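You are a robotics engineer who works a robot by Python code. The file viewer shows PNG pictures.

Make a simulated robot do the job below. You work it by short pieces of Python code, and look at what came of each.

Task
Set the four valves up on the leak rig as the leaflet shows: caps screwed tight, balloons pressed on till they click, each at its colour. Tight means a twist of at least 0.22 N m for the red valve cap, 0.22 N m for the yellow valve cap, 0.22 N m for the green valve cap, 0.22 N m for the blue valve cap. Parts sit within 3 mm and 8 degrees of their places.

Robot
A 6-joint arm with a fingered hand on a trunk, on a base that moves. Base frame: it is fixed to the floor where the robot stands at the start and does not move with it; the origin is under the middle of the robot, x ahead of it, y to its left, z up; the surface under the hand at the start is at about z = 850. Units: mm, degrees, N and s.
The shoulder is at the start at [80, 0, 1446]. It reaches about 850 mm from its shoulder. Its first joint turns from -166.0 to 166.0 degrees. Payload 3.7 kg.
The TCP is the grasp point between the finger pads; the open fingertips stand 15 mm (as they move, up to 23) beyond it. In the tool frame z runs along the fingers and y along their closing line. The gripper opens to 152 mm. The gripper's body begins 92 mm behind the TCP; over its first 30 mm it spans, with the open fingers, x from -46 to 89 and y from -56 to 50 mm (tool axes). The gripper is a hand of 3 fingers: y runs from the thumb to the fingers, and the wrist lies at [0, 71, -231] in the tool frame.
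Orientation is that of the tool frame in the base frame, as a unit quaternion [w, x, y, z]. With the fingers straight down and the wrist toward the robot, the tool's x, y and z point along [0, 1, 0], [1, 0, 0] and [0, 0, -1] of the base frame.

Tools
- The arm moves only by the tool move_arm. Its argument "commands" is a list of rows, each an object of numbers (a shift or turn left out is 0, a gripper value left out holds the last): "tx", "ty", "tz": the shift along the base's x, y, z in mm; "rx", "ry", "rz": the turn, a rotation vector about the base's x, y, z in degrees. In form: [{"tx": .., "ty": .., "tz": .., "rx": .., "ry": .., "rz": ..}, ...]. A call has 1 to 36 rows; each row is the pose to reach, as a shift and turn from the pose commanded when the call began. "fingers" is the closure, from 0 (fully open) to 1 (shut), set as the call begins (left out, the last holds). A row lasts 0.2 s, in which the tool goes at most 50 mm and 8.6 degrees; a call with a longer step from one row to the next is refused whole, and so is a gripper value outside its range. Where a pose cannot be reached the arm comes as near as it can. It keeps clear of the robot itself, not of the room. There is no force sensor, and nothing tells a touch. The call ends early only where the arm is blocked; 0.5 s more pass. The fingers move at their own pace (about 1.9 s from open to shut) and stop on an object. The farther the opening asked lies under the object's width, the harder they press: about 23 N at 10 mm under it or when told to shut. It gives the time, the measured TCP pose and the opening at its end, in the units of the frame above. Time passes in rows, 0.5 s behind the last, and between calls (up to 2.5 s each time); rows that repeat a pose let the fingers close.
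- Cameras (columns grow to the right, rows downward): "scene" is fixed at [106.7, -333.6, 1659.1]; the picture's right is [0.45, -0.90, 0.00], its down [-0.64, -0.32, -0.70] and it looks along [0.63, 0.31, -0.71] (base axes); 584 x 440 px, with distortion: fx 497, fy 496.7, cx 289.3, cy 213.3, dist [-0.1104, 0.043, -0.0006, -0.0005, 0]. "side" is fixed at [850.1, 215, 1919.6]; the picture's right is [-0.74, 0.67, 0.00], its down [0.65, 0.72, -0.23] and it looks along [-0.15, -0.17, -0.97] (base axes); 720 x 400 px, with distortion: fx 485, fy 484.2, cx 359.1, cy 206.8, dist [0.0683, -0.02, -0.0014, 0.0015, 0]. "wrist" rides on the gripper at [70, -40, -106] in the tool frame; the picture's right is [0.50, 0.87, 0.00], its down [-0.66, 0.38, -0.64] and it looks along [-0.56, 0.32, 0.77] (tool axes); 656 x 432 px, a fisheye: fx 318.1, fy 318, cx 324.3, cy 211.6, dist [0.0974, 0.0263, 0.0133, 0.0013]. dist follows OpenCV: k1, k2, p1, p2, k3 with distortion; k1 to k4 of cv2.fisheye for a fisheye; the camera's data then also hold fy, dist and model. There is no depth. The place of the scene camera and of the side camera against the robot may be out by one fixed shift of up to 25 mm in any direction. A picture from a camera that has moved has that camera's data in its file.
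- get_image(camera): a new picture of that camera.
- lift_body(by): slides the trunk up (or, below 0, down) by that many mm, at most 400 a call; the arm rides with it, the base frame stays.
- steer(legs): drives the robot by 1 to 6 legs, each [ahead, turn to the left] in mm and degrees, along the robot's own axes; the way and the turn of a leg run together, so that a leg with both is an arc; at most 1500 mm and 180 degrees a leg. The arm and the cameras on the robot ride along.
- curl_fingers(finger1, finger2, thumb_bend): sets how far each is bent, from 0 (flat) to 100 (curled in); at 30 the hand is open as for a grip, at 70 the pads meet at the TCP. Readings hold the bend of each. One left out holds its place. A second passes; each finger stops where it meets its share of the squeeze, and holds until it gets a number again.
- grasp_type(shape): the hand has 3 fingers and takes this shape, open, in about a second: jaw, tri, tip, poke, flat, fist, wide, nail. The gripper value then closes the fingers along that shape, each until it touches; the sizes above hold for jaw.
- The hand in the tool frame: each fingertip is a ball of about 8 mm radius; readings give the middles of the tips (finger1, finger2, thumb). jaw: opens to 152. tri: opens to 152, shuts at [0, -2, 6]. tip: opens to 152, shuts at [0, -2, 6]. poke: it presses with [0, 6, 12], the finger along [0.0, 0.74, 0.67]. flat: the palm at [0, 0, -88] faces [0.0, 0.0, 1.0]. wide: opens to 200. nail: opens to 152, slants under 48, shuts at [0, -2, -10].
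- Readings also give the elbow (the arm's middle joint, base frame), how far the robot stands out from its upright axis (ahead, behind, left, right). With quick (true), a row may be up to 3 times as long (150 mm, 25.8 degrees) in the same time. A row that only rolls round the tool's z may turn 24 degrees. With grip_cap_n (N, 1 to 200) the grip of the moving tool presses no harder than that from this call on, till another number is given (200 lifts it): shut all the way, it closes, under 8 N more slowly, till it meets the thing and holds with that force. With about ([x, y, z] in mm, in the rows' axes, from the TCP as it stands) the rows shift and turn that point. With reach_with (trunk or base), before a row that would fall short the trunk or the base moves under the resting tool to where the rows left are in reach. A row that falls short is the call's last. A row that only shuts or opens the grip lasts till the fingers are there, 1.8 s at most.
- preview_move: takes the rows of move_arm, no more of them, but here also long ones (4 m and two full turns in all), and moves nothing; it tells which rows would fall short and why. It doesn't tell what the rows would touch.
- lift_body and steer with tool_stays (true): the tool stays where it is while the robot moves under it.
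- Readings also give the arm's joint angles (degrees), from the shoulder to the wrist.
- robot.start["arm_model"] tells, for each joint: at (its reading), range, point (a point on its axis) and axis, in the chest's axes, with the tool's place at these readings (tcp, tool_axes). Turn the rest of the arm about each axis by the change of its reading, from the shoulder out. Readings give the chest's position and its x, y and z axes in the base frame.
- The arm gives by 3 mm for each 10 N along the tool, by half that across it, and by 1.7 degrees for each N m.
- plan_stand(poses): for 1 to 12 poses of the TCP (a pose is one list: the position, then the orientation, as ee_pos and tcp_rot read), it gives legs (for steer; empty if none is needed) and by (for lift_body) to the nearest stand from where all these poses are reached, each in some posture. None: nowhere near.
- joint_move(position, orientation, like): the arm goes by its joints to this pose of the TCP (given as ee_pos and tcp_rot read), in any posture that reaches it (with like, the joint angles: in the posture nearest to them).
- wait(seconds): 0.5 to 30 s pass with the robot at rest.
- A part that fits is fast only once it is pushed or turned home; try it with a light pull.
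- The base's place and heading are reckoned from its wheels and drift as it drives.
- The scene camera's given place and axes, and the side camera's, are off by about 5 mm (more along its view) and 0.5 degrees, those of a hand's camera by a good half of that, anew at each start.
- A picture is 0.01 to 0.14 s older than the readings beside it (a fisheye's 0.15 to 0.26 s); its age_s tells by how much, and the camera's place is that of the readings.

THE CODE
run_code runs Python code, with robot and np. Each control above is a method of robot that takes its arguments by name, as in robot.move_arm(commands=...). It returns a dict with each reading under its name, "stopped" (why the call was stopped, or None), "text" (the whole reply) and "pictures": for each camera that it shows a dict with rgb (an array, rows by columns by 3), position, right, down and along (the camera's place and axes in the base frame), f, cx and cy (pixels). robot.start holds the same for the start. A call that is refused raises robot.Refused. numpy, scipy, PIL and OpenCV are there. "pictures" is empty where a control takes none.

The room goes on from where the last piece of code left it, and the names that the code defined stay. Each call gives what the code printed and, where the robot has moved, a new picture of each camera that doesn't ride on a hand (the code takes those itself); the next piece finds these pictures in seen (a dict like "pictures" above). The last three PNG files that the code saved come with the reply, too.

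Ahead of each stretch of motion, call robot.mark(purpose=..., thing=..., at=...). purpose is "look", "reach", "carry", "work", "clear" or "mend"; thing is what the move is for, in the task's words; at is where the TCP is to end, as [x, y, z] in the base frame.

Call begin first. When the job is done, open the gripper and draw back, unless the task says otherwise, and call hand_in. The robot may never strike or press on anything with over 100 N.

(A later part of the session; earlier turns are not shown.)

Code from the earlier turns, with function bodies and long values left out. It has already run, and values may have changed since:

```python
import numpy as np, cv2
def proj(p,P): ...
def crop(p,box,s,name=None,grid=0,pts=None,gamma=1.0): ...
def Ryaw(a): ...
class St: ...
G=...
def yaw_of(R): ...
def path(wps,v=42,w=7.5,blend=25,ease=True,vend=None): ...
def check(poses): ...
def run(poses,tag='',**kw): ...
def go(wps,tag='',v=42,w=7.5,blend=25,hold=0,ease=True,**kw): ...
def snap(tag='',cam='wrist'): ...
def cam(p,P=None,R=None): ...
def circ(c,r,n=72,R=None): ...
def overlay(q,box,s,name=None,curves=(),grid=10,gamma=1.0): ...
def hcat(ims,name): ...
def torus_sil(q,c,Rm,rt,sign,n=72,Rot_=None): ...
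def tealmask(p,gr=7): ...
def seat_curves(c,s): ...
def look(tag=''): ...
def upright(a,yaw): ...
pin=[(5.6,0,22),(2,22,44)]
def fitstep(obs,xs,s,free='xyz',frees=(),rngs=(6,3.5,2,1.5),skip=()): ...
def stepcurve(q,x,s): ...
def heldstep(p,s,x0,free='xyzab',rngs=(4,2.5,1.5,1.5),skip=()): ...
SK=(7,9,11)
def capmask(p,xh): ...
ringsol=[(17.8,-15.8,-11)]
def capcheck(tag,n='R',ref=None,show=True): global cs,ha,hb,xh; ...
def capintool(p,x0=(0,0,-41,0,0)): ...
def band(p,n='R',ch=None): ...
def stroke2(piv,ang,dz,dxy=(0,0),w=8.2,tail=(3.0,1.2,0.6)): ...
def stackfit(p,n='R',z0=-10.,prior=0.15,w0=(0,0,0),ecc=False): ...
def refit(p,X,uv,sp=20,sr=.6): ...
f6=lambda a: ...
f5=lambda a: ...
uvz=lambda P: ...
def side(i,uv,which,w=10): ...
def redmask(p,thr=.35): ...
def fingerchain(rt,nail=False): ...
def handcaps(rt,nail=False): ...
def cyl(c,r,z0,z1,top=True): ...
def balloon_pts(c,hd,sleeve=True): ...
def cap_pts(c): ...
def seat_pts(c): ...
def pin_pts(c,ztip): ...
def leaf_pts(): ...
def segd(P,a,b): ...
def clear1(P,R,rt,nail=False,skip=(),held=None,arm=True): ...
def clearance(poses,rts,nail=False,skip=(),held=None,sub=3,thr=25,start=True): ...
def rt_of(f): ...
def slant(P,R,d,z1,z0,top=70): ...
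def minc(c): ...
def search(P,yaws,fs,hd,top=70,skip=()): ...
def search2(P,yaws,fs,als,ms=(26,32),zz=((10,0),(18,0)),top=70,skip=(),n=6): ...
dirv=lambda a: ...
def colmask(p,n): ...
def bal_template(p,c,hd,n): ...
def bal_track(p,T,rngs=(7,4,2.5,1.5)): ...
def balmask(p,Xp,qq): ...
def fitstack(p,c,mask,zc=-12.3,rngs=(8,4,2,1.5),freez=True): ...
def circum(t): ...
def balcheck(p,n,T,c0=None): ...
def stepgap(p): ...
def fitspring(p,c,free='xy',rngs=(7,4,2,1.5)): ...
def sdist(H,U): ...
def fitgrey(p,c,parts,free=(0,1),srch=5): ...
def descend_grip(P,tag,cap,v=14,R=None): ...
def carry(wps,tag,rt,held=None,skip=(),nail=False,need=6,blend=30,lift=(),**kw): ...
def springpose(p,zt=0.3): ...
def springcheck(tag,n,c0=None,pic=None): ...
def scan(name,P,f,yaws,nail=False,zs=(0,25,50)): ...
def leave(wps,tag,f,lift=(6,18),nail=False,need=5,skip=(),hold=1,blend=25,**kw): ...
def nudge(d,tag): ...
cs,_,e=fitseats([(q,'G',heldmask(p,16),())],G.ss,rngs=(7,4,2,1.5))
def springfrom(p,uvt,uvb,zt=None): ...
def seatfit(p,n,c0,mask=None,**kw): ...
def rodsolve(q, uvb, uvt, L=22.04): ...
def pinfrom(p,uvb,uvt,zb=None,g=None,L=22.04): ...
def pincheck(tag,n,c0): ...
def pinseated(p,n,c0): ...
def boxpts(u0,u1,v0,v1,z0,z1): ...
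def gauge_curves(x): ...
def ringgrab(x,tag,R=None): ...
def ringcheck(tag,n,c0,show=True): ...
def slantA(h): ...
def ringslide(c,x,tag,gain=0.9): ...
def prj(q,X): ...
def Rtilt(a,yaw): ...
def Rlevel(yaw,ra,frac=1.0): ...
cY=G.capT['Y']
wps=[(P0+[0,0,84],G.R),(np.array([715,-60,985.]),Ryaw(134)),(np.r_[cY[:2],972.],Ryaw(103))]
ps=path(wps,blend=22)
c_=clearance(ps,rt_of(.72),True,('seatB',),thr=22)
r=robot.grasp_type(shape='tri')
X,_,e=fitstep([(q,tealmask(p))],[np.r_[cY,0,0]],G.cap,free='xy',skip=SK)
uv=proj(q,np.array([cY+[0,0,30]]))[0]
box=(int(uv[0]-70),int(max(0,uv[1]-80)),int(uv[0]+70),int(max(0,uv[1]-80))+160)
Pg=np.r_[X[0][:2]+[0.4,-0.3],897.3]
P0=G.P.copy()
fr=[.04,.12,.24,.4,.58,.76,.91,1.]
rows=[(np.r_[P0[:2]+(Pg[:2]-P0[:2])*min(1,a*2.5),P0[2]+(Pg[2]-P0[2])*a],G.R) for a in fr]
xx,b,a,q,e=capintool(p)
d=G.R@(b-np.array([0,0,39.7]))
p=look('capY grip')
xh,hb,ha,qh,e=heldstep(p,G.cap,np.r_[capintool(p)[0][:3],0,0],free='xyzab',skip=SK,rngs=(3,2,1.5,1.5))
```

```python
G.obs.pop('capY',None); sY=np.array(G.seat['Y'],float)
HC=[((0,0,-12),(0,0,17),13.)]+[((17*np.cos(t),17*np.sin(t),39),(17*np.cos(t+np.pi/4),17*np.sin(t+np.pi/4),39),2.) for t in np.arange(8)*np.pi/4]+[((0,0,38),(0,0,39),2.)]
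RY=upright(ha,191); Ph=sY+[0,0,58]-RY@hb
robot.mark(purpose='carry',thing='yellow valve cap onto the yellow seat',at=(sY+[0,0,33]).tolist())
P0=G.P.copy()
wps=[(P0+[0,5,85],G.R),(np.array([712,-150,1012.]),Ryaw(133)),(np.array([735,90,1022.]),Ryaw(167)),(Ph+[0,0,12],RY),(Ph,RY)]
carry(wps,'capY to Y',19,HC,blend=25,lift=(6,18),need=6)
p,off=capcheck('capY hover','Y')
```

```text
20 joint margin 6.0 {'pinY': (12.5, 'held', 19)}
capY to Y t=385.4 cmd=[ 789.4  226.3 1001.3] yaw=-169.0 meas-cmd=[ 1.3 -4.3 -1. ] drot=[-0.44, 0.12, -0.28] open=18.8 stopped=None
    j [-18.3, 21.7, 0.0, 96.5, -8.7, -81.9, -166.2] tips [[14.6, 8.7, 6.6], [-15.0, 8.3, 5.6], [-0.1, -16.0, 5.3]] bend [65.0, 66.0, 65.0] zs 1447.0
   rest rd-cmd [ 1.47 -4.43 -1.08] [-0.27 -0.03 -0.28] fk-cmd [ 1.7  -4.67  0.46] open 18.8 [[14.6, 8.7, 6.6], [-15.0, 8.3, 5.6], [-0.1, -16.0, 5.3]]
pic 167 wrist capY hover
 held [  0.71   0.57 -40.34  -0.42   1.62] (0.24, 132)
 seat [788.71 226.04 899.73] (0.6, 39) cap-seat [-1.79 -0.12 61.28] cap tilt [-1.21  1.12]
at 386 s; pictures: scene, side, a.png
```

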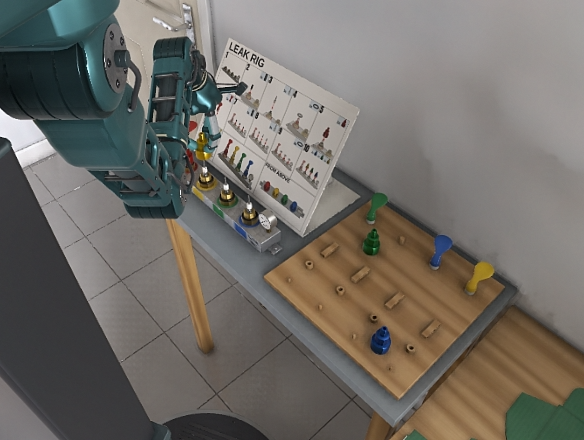

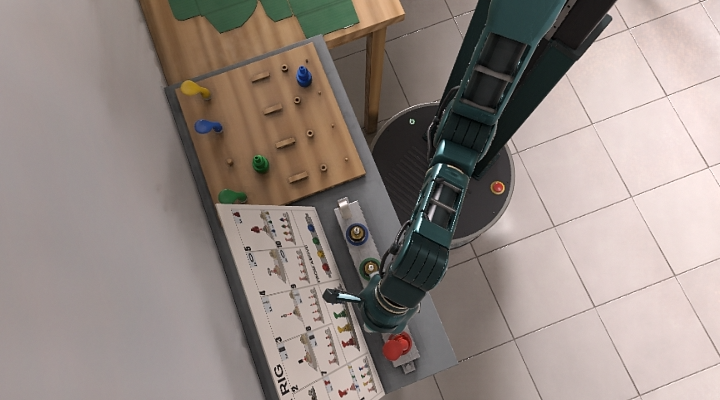

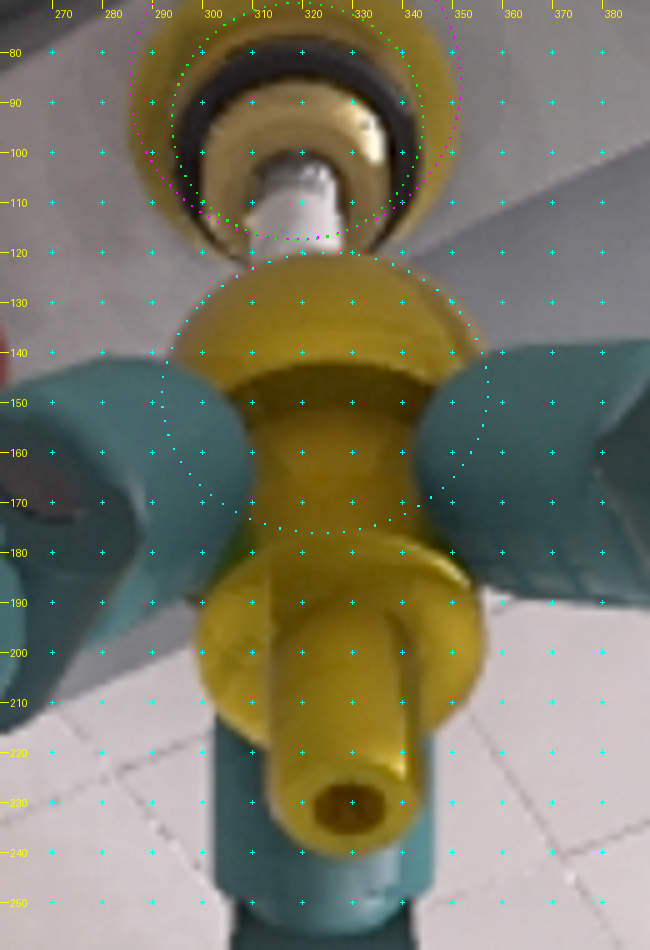

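```python
print(pin,ringsol)
def capcheck2(tag,n,c0=None,p=None,use=(0,),box=(250,50,400,260),s=4):
    global xh,hb,ha,cs
    if p is None: p=look(tag)
    q=cam(p)
    xh,hb,ha,qh,e=heldstep(p,G.cap,xh,free='xyzab',skip=SK,rngs=(3,2,1.5,1.5)); print(' held',hb,np.degrees(ha[:2]),e)
    if c0 is None: c0=np.array(G.seat[n])-(np.array(G.last['ee_pos'])-G.P-[0.8,-0.5,0.8])
    c=seatfit(p,n,c0,mask=capmask(p,xh),use=use,extra=pin+ringsol); B=G.P+G.R@hb
    print(' cap-seat',B-c,'cap tilt',np.degrees((G.R@ha)[:2]))
    cur=[seat_curves(c,G.ss)[0],torus_sil(q,c+[0,0,-13.4],15.4,2.42,1),circ(B,17,60),circ(c,11.64,40)]
    hcat([overlay(q,box,s,None,cur,grid=10,gamma=.7),crop(p,box,s,gamma=.7)],'a.png')
    return p,c,B
p,c,B=capcheck2('','Y',p=p,box=(250,40,400,250))
```

```text
[(5.6, 0, 22), (2, 22, 44)] [(17.8, -15.8, -11)]
 held [ 0.55  0.7  40.33] [-0.44 -1.63] (0.24, 134)
 seat [786.2  229.59 903.29] (0.12, 69)
 cap-seat [ 0.73 -3.65 57.73] cap tilt [-1.21  1.15]
at 386 s; pictures: a.png
```

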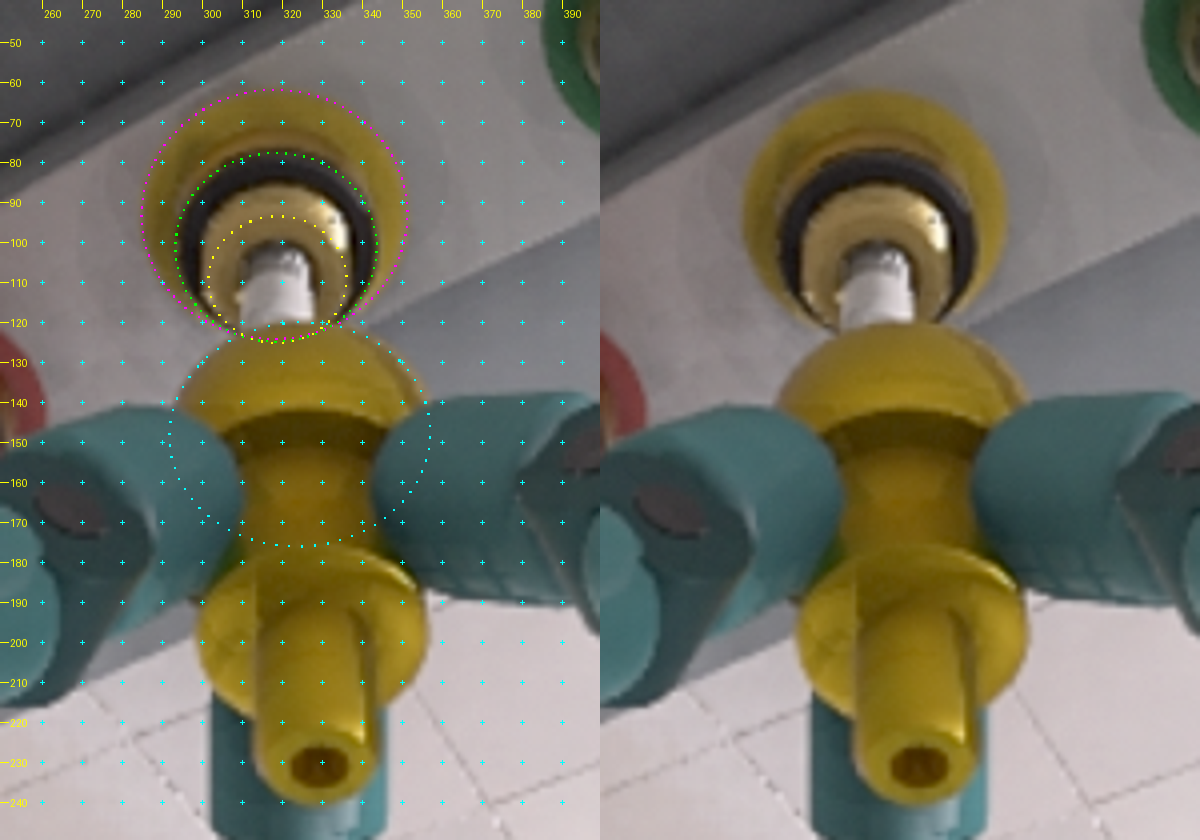

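```python
RY=upright(ha,191); tgt=c+[0,0,15]; tgt[1]-=1.3; P1=tgt-RY@hb
go([(np.r_[P1[:2],G.P[2]-8],RY),(P1,RY)],'capY above',v=14,blend=8)
p,c,B=capcheck2('capY above','Y',box=(250,70,400,260))
```

```text
capY above t=387.4 cmd=[787.8 229.5 958.6] yaw=-169.0 meas-cmd=[ 1.4 -2.8 -0.5] drot=[-0.16, 0.26, 0.03] open=18.8 stopped=None
    j [-19.8, 19.4, 0.0, 90.4, -10.9, -73.2, -164.1] tips [[14.6, 8.7, 6.6], [-15.0, 8.3, 5.6], [-0.1, -16.0, 5.3]] bend [65.0, 66.0, 65.0] zs 1447.0
   rest rd-cmd [ 1.45 -2.79 -0.08] [-0.16  0.26  0.03] fk-cmd [ 2.07 -2.63  1.14] open 18.8 [[14.6, 8.7, 6.6], [-15.0, 8.3, 5.6], [-0.1, -16.0, 5.3]]
pic 168 wrist capY above
 held [ 0.85  0.74 40.22] [-0.05 -1.52] (0.24, 131)
 seat [786.5  227.28 903.12] (0.13, 64)
 cap-seat [-0.29  0.71 15.28] cap tilt [-0.04 -0.4 ]
at 388 s; pictures: scene, side, a.png
```

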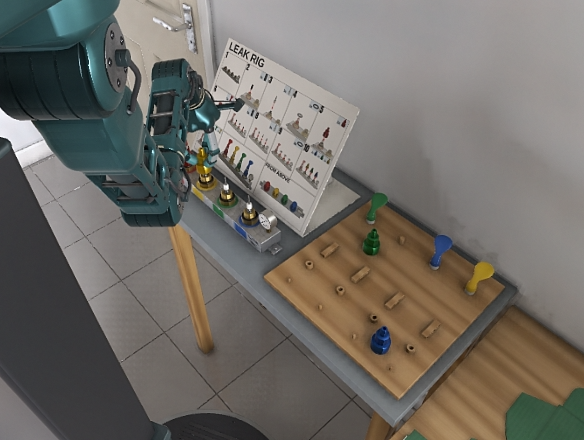

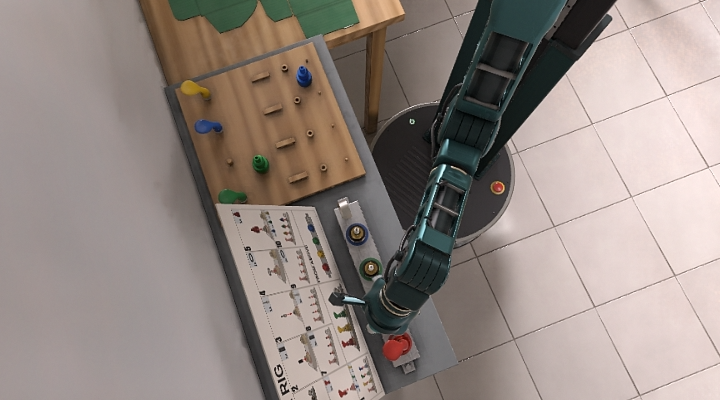

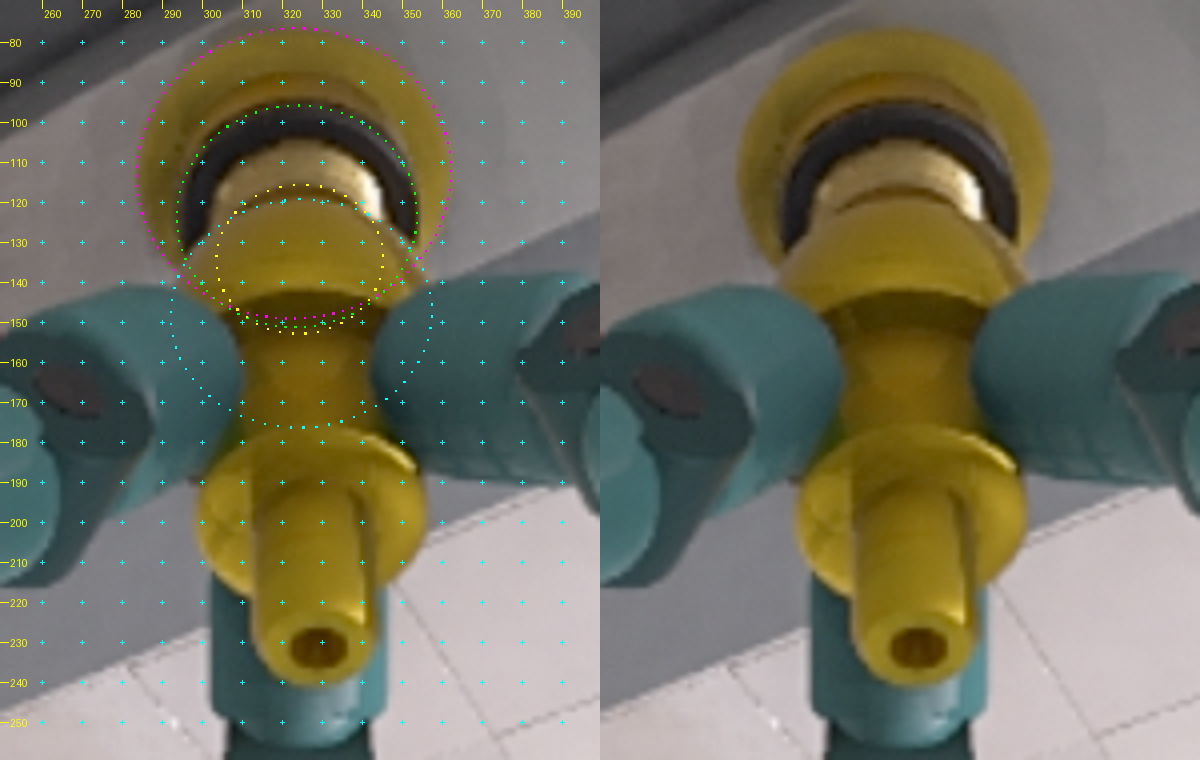

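```python
d=c+[0,0,2]-B; d[1]-=0.4
run([(G.P+d*[.8,.8,.25],G.R),(G.P+d*[1,1,.6],G.R),(G.P+d*[1,1,.88],G.R),(G.P+d,G.R)],'capY low')
p,c,B=capcheck2('capY low','Y',box=(250,70,400,260))
```

```text
capY low t=389.2 cmd=[788.1 228.4 945.3] yaw=-169.0 meas-cmd=[ 1.5 -2.   1. ] drot=[-0.16, 0.26, 0.03] open=18.8 stopped=None
    j [-19.8, 19.1, 0.0, 88.1, -11.0, -70.6, -163.5] tips [[14.6, 8.7, 6.6], [-15.0, 8.3, 5.6], [-0.1, -16.0, 5.3]] bend [65.0, 65.0, 65.0] zs 1447.0
   rest rd-cmd [ 1.46 -1.97  1.1 ] [-0.16  0.26  0.03] fk-cmd [ 2.38 -0.78  1.92] open 18.8 [[14.6, 8.7, 6.6], [-15.0, 8.3, 5.6], [-0.1, -16.0, 5.3]]
pic 169 wrist capY low
 held [ 1.01  0.69 40.49] [ 0.37 -1.68] (0.35, 137)
 seat [786.4  225.79 902.68] (0.14, 61)
 cap-seat [0.18 0.94 2.18] cap tilt [ 0.2  -0.78]
at 390 s; pictures: scene, side, a.png
```

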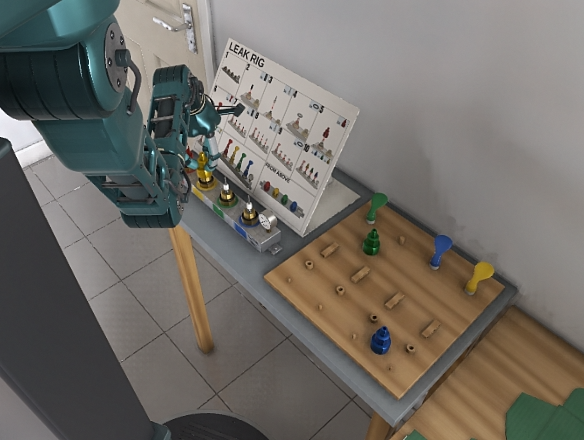

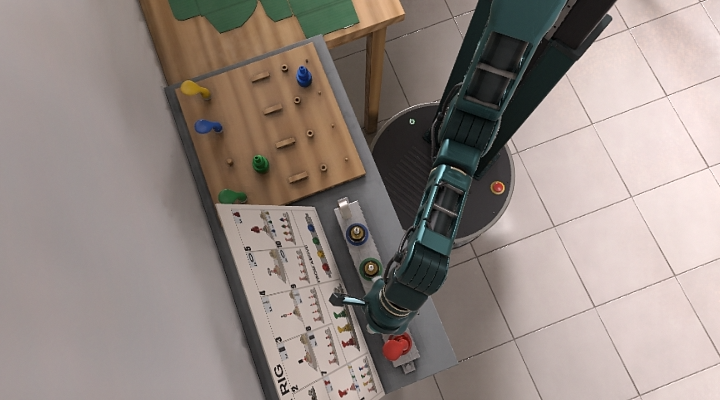

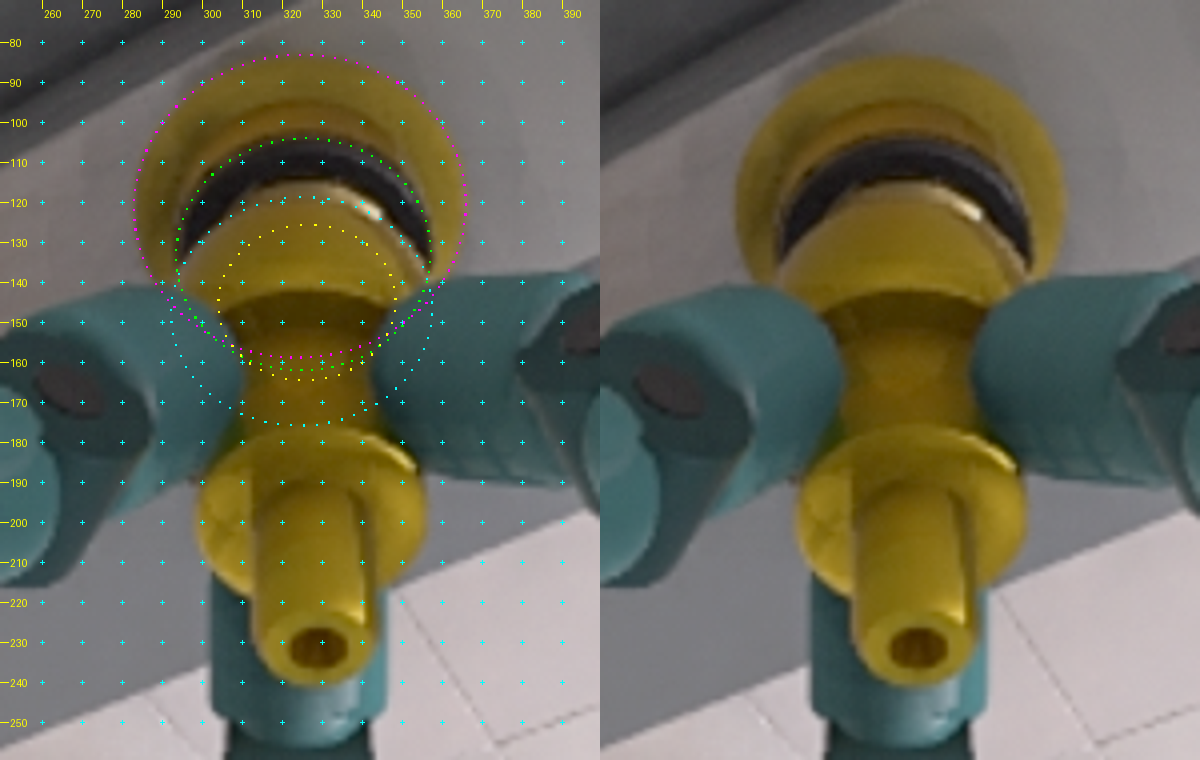

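```python
d=c+[0,0,-6.5]-B
run([(G.P+d*[.85,.85,.05],G.R),(G.P+d*[1,1,.3],G.R),(G.P+d*[1,1,.6],G.R),(G.P+d*[1,1,.85],G.R),(G.P+d,G.R)],'capY on')
p,c,B=capcheck2('capY on','Y',box=(250,70,400,260))
print('Y',stackfit(p,'Y',z0=-6))
for i in (45,46,47,49,52,55,58,64,67,74,79,84):
    try: print(i,G.pics[i]['tag'],stackfit(G.pics[i],'R',z0=-8)[0][3],band(G.pics[i],'R'))
    except Exception as e: print(i,e)
```

```text
capY on t=391.2 cmd=[788.  227.4 936.6] yaw=-169.0 meas-cmd=[ 1.1 -2.1  1.2] drot=[-0.16, 0.26, 0.03] open=19.2 stopped=None
    j [-19.7, 18.8, 0.0, 86.5, -11.1, -68.8, -163.2] tips [[14.6, 8.7, 6.6], [-16.4, 9.8, 4.7], [-0.1, -16.0, 5.3]] bend [65.0, 66.0, 65.0] zs 1447.0
   rest rd-cmd [ 1.04 -2.13  1.18] [-0.16  0.26  0.03] fk-cmd [ 1.86 -1.11  0.86] open 19.2 [[14.6, 8.7, 6.6], [-15.0, 8.2, 4.5], [-0.1, -16.0, 5.3]]
pic 170 wrist capY on
 held [ 1.37  0.44 40.27] [ 0.15 -2.15] (0.22, 145)
 seat [786.27 225.88 903.49] (0.1, 53)
 cap-seat [ 0.45 -0.4  -7.1 ] cap tilt [ 0.62 -0.48]
Y (array([785.95, 226.07, 906.02,  -8.78,   0.23,   0.28]), {0: 0.33, 1: -0.28, 3: -0.5, 4: -0.07, 5: -0.01, 6: 0.26, 8: 0.12, 10: -0.08, 20: -0.13, 21: -0.05})
45 cap on -8.41 (np.float64(-18.25), np.float64(-6.8), np.float64(11.45))
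46 turn1 -7.31 (np.float64(-18.2), np.float64(-8.45), np.float64(9.75))
47 back1 -9.83 (np.float64(-19.0), np.float64(-8.7), np.float64(10.3))
49 turn2 -9.55 (np.float64(-18.15), np.float64(-8.75), np.float64(9.4))
52 turn3 -10.25 (np.float64(-18.25), np.float64(-8.8), np.float64(9.45))
55 turn4 -9.97 (np.float64(-18.15), np.float64(-9.7), np.float64(8.45))
58 turn5 -10.49 (np.float64(-18.05), np.float64(-9.65), np.float64(8.4))
64 turn6 -10.63 (np.float64(-17.95), np.float64(-10.3), np.float64(7.65))
67 turn7 -11.19 (np.float64(-17.8), np.float64(-10.25), np.float64(7.55))
74 turn8 -11.18 (np.float64(-18.05), np.float64(-10.55), np.float64(7.5))
79 turn9 -11.6 (np.float64(-18.2), np.float64(-10.95), np.float64(7.25))
84 turn10 -12.32 (np.float64(-17.65), np.float64(-11.25), np.float64(6.4))
at 392 s; pictures: scene, side, a.png
```

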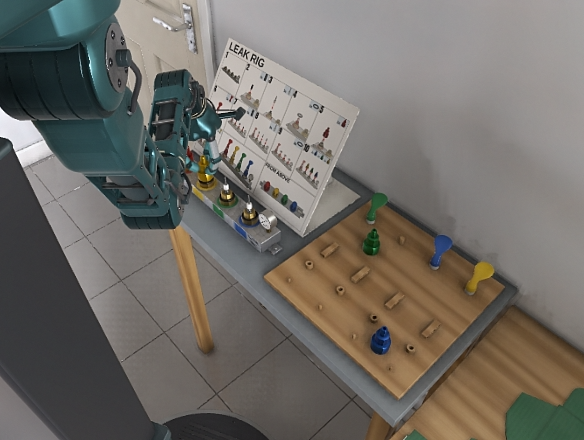

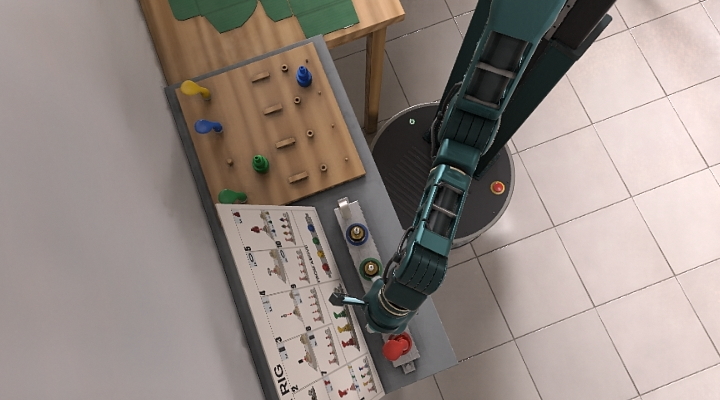

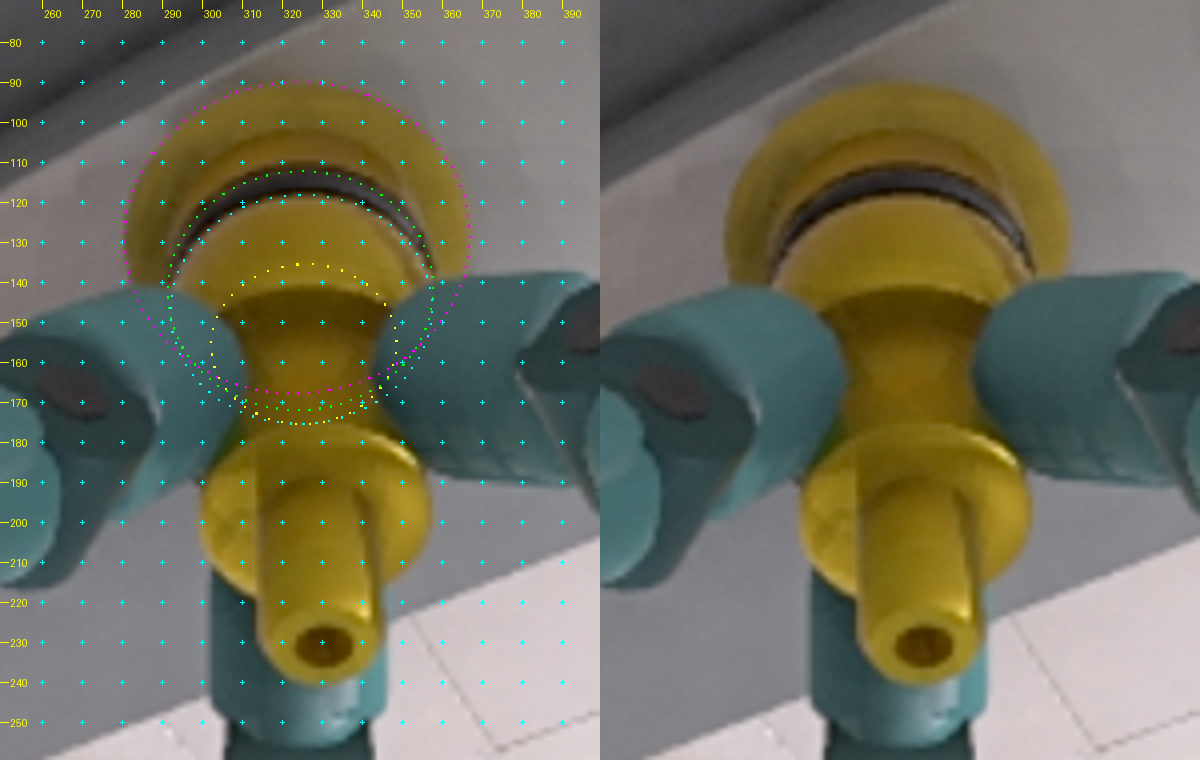

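```python
robot.mark(purpose='work',thing='screw the yellow valve cap tight',at=(G.P+[0,0,-3]).tolist())
P0,R0s=G.P.copy(),G.R.copy(); pre=[(P0+[0,0.2,-1.4],G.R),(P0+[0,0.3,-2.4],G.R)]
G.P=pre[-1][0]; piv=G.P+G.R@hb; ps=pre+stroke2(piv,-55,-0.5,(0,0.5),tail=(3.0,)); G.P=P0
c_=clearance(ps,19,False,('seatY','pinY','sprY'),thr=20); print(c_,check(ps).min()); assert minc(c_)>6
run(ps,'Y turn1'); p=look('Y turn1'); xx,b,a,q,e=capintool(p); print(b,e,stackfit(p,'Y',z0=-9)[0],band(p,'Y'))
G.turned={'Y':55}
hcat([crop(p,(200,60,450,400),3,gamma=.7)],'a.png')
```

```text
{'balR': (7.0, 'f21', 9), 'capR': (19.1, 'f22', 9)} 9.0
Y turn1 t=394.2 cmd=[789.  226.4 933.7] yaw=136.0 meas-cmd=[ 1.6 -3.1  1.9] drot=[0.1, 0.16, 0.05] open=19.0 stopped=None
    j [-24.8, 26.7, 0.0, 73.4, -37.1, -90.1, -107.2] tips [[14.6, 8.9, 5.6], [-13.9, 8.5, 4.4], [-0.1, -16.0, 5.3]] bend [65.0, 66.0, 65.0] zs 1447.0
   rest rd-cmd [ 1.57 -3.08  1.88] [0.25 0.1  0.05] fk-cmd [ 2.15 -1.09  2.98] open 19.0 [[14.6, 8.9, 5.6], [-13.9, 8.5, 4.4], [-0.1, -16.0, 5.3]]
pic 171 wrist Y turn1
[ 1.7   1.84 39.69] (0.36, 116) [786.69 226.78 903.35  -8.88   0.23  -0.1 ] (np.float64(-18.45), np.float64(-8.35), np.float64(10.1))
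at 395 s; pictures: scene, side, a.png
```

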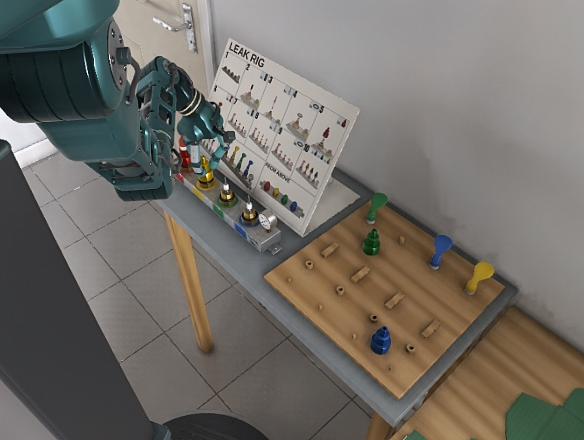

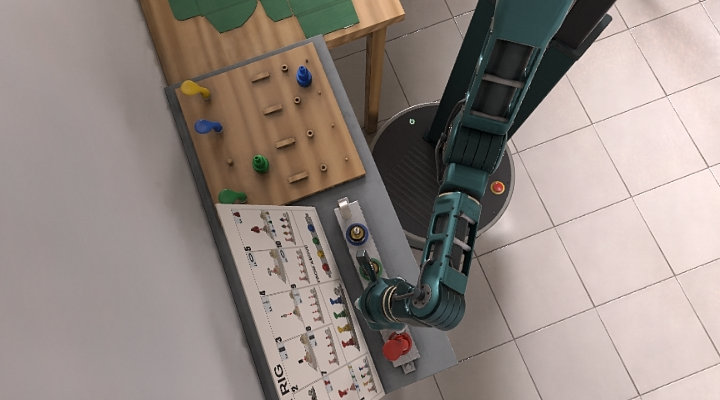

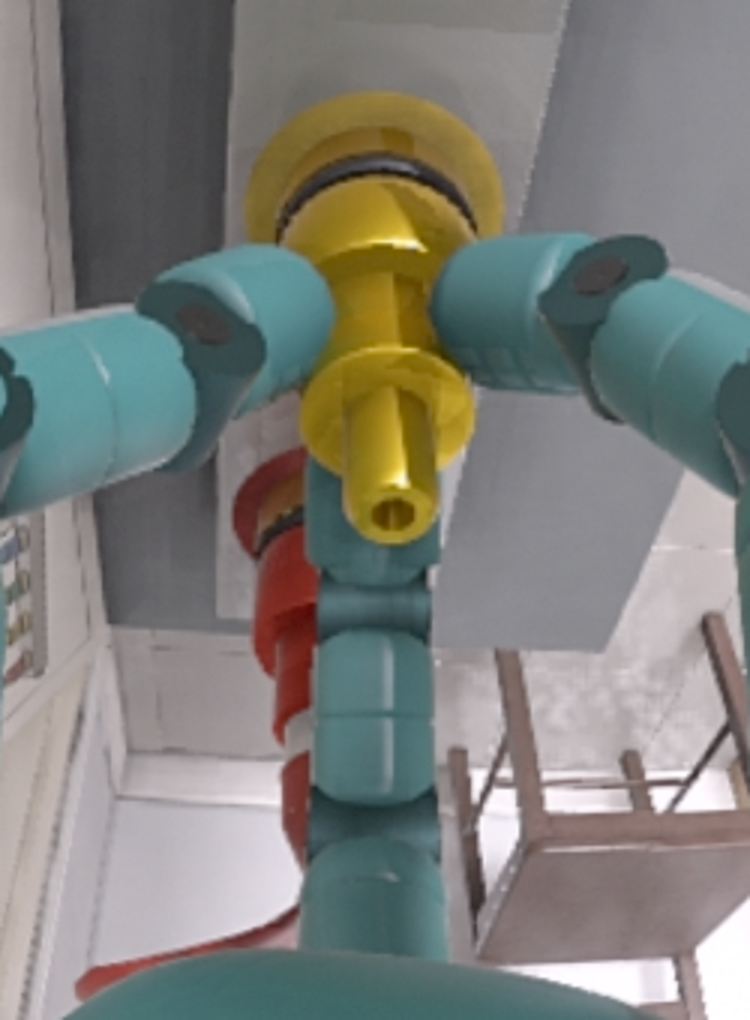

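```python
G.hist={n:[] for n in 'YGB'}
def backcall(n,P,ya,tag,f=0.785,hold=True,need=3.5,Pmid=None):
    y0=yaw_of(G.R)%360; P=np.array(P,float); Pm=np.array(P if Pmid is None else Pmid,float)
    rows=[(G.P.copy(),G.R.copy())] if hold else []
    rows+=[(Pm,Ryaw(y0+5))]; k=int(np.ceil((ya-y0-10)/19))
    rows+=[(Pm,Ryaw(y0+5+(ya-y0-10)*i/k)) for i in range(1,k+1)]+[(P,Ryaw(ya))]
    c_=clearance(rows,rt_of(f),False,('seat'+n,'pin'+n,'spr'+n),thr=12,start=False); m=check(rows).min(); assert minc(c_)>=need and m>=2,(c_,m)
    run(rows,tag+' back',fingers=f); p=snap(tag+' back'); xx,b,a,q,e=capintool(p); print('   cap in tool',np.round(b,2),e,'cap at',np.round(G.P+G.R@b,1),c_); return p,b
def turncall(n,b,ang,tag,force=18,endxy=None,zg=39.6,need=5,tail=(3.0,1.0)):
    P0,R_=G.P.copy(),G.R.copy(); piv=P0+R_@b; d=(0,0) if endxy is None else np.array(endxy)-piv[:2]
    rows=[(P0,R_)]+stroke2(piv,ang,-abs(ang)/360*1.5-0.2,d,tail=tail)
    c_=clearance(rows,20,False,('seat'+n,'pin'+n,'spr'+n),thr=12,start=False); m=check(rows).min(); assert minc(c_)>=need and m>=2,(c_,m)
    run(rows,tag,fingers=1.0,grip_cap_n=force); p=snap(tag); xx,b3,a,q,e=capintool(p); sf=stackfit(p,n,z0=-10)[0]; bd=band(p,n,ch=CH[n])
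    G.turned[n]+=abs(ang); G.hist[n].append((G.turned[n],p['id'],sf[3],bd[2]))
    print('   turned',G.turned[n],'cap in tool',np.round(b3,2),e,'seat',sf[:3],'depth',sf[3],'band',[float(v) for v in bd],c_); return p,b3
CH={'Y':None,'G':(0,1,-1),'B':None}
p,b=backcall('Y',(786.3,226.2,934.0),194,'Y2',Pmid=(786.7,226.6,934.0))
hcat([crop(p,(250,70,400,260),4,gamma=.7)],'a.png')
```

```text
Y2 back t=397.2 cmd=[786.3 226.2 934. ] yaw=-166.0 meas-cmd=[ 1.8 -1.9  0.5] drot=[-0.18, 0.14, 0.13] open=33.6 stopped=None
    j [-19.3, 16.8, 0.0, 88.5, -9.1, -66.3, -166.5] tips [[22.2, 13.5, 6.0], [-22.0, 14.0, 5.7], [0.5, -24.7, 6.1]] bend [61.0, 61.0, 61.0] zs 1446.9
pic 172 wrist Y2 back
   cap in tool [ 1.65 -0.77 37.2 ] (0.36, 181) cap at [787.4 224.8 896.8] {'balR': (4.3, 'f21', 0)}
at 397 s; pictures: scene, side, a.png
```

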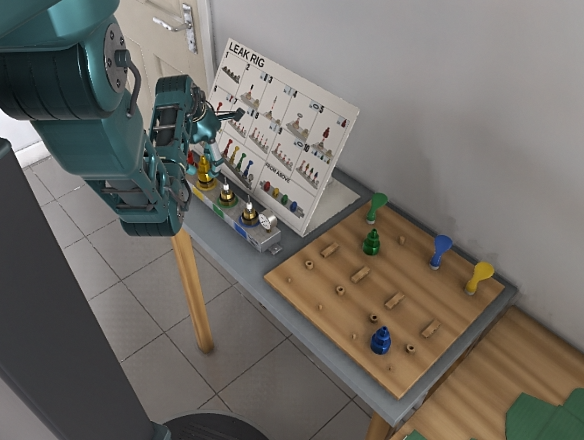

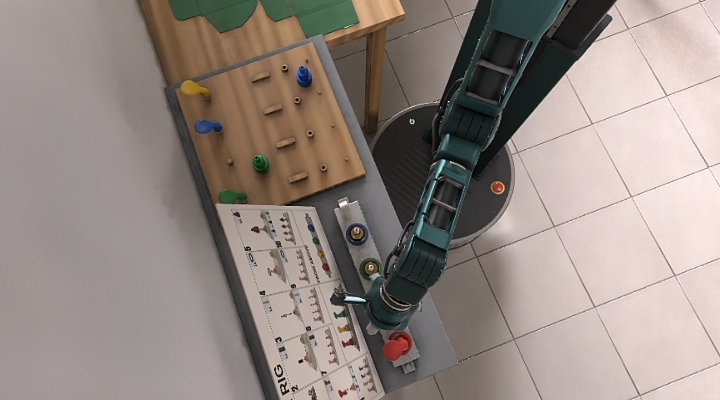

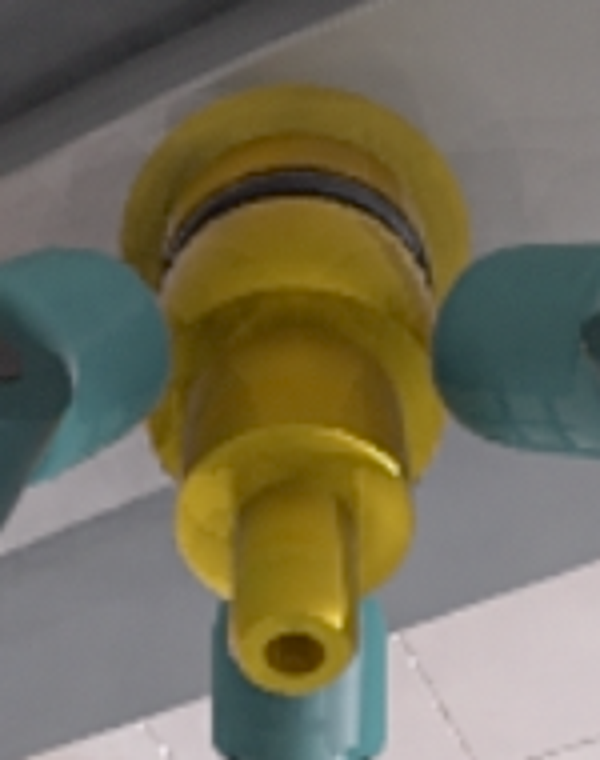

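```python
print(G.P,yaw_of(G.R)%360,G.last['ee_pos'],G.last['opening'],G.turned,len(G.pics))
p=snap('Y2 back b'); xx,b,a,q,e=capintool(p); print(b,e,G.P+G.R@b); print(stackfit(p,'Y',z0=-9)[0],band(p,'Y'))
x5=heldstep(p,G.cap,np.r_[xx[:3],0,0],free='xyzab',skip=SK,rngs=(3,2,1.5,1.5)); print(x5[1],np.degrees(x5[2][:2]),x5[4])
hcat([overlay(q,(250,70,400,270),4,None,[stepcurve(q,xx,G.cap)],gamma=.7)],'a.png')
```

```text
[786.3 226.2 934. ] 193.99999999999997 [788.1, 224.3, 934.5] 33.6 {'Y': 55} 173
pic 173 wrist Y2 back b
[ 1.66 -0.76 37.19] (0.39, 181) [787.43 224.77 896.81]
[786.74 225.65 905.76  -9.19   0.28   0.19] (np.float64(-18.5), np.float64(-8.7), np.float64(9.8))
[ 1.48 -0.65 38.13] [ 0.58 -0.37] (0.3, 181)
at 397 s; pictures: a.png
```

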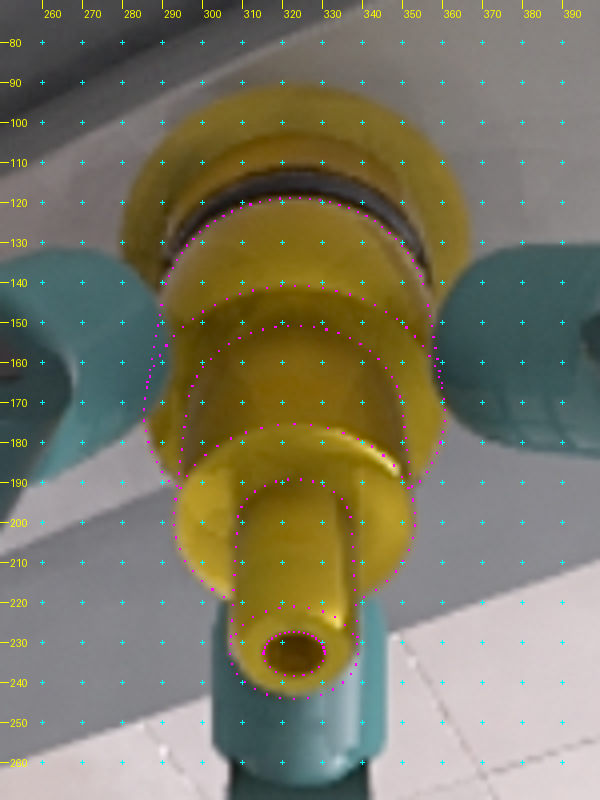

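```python
def bfix(b,zb):
    """slide the fit along the line of sight till the cap bottom has the height known from the readings"""
    z=G.last['ee_pos'][2]-zb; C=np.array([70,-40,-106.]); m=np.array([b[0],b[1],b[2]-30]); d=m-C
    return b+d/d[2]*(z-b[2])*0.7
def zbot(n): return G.zseat[n]-9.0-G.turned[n]/360*1.5
G.zseat={'Y':904.7}
b=bfix(b,zbot('Y')); print(b)
p,b3=turncall('Y',b,-60,'Y2',endxy=(786.7,226.6))
for k in (3,4):
    z=934.2-G.turned['Y']/360*1.5+0.3
    p,b=backcall('Y',(786.6,225.7,z),194,'Y%d'%k,Pmid=(786.7,226.3,z)); b=bfix(b,zbot('Y')); print('   b',b)
    assert np.hypot(*b[:2])<2.2
    p,b3=turncall('Y',b,-60,'Y%d'%k,endxy=(786.7,226.6))
hcat([crop(p,(200,60,450,400),3,gamma=.7)],'a.png')
```

```text
[ 0.88 -0.31 38.48]
Y2 t=400.1 cmd=[787.1 227.4 933.6] yaw=134.0 meas-cmd=[ 1.7 -1.2  2.5] drot=[0.19, -0.17, -0.1] open=22.1 stopped=None
    j [-25.9, 26.2, 0.0, 73.6, -39.1, -90.9, -104.0] tips [[15.1, 8.6, 5.8], [-15.2, 9.4, 5.2], [-0.1, -18.0, 4.8]] bend [65.0, 65.0, 64.0] zs 1446.2
pic 174 wrist Y2
   turned 115 cap in tool [ 1.82 -1.22 37.88] (0.37, 141) seat [787.58 226.92 904.97] depth -9.48 band [-18.4, -8.65, 9.75] {'balR': (7.1, 'f21', 8)}
Y3 back t=402.1 cmd=[786.6 225.7 934. ] yaw=-166.0 meas-cmd=[ 2.8 -1.7  0.5] drot=[-0.57, 0.01, 0.06] open=32.2 stopped=None
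    j [-19.4, 17.0, 0.0, 88.1, -9.4, -66.3, -166.5] tips [[21.1, 12.7, 6.4], [-20.8, 11.5, 6.0], [-0.4, -24.6, 5.9]] bend [61.0, 61.0, 61.0] zs 1447.5
pic 175 wrist Y3 back
   cap in tool [ 1.52  0.09 37.42] (0.33, 183) cap at [786.9 224.2 896.6] {'balR': (5.0, 'f21', 0)}
   b [ 0.74  0.55 38.72]
Y3 t=404.8 cmd=[787.6 226.7 933.6] yaw=134.0 meas-cmd=[ 0.9 -1.   1.8] drot=[0.08, 0.4, -0.31] open=21.0 stopped=None
    j [-25.7, 26.5, 0.0, 73.1, -38.8, -91.1, -104.2] tips [[16.1, 8.4, 6.6], [-15.5, 9.2, 6.4], [0.7, -17.1, 4.6]] bend [65.0, 65.0, 64.0] zs 1445.4
pic 176 wrist Y3
   turned 175 cap in tool [ 0.77 -0.03 38.46] (0.25, 137) seat [787.27 227.16 904.62] depth -9.79 band [-18.65, -9.25, 9.4] {'balR': (7.0, 'f21', 8)}
Y4 back t=407.1 cmd=[786.6 225.7 933.8] yaw=-166.0 meas-cmd=[ 1.  -1.8  2. ] drot=[-0.14, -0.18, 0.06] open=32.8 stopped=None
    j [-19.2, 16.6, 0.0, 88.9, -9.1, -66.3, -166.6] tips [[21.8, 13.1, 6.9], [-21.9, 12.8, 6.0], [-0.8, -25.1, 6.4]] bend [61.0, 61.0, 61.0] zs 1444.6
pic 177 wrist Y4 back
   cap in tool [ 0.58 -0.16 37.97] (0.37, 186) cap at [786.9 225.2 895.8] {'balR': (4.8, 'f21', 0)}
   b [-0.64  0.54 39.97]
Y4 t=409.8 cmd=[786.6 225.8 933.3] yaw=134.0 meas-cmd=[ 0.4 -3.8  1.4] drot=[0.19, 0.45, -0.06] open=17.4 stopped=None
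    j [-25.6, 26.1, 0.0, 73.9, -38.9, -91.2, -104.7] tips [[14.0, 8.1, 6.6], [-17.3, 9.5, 5.8], [-0.2, -15.3, 5.7]] bend [66.0, 64.0, 66.0] zs 1446.8
pic 178 wrist Y4
   turned 235 cap in tool [-1.26  0.39 39.1 ] (0.31, 137) seat [787.56 227.82 903.66] depth -9.71 band [-18.4, -9.45, 8.95] {'balR': (8.3, 'f21', 8)}
at 410 s; pictures: scene, side, a.png
```

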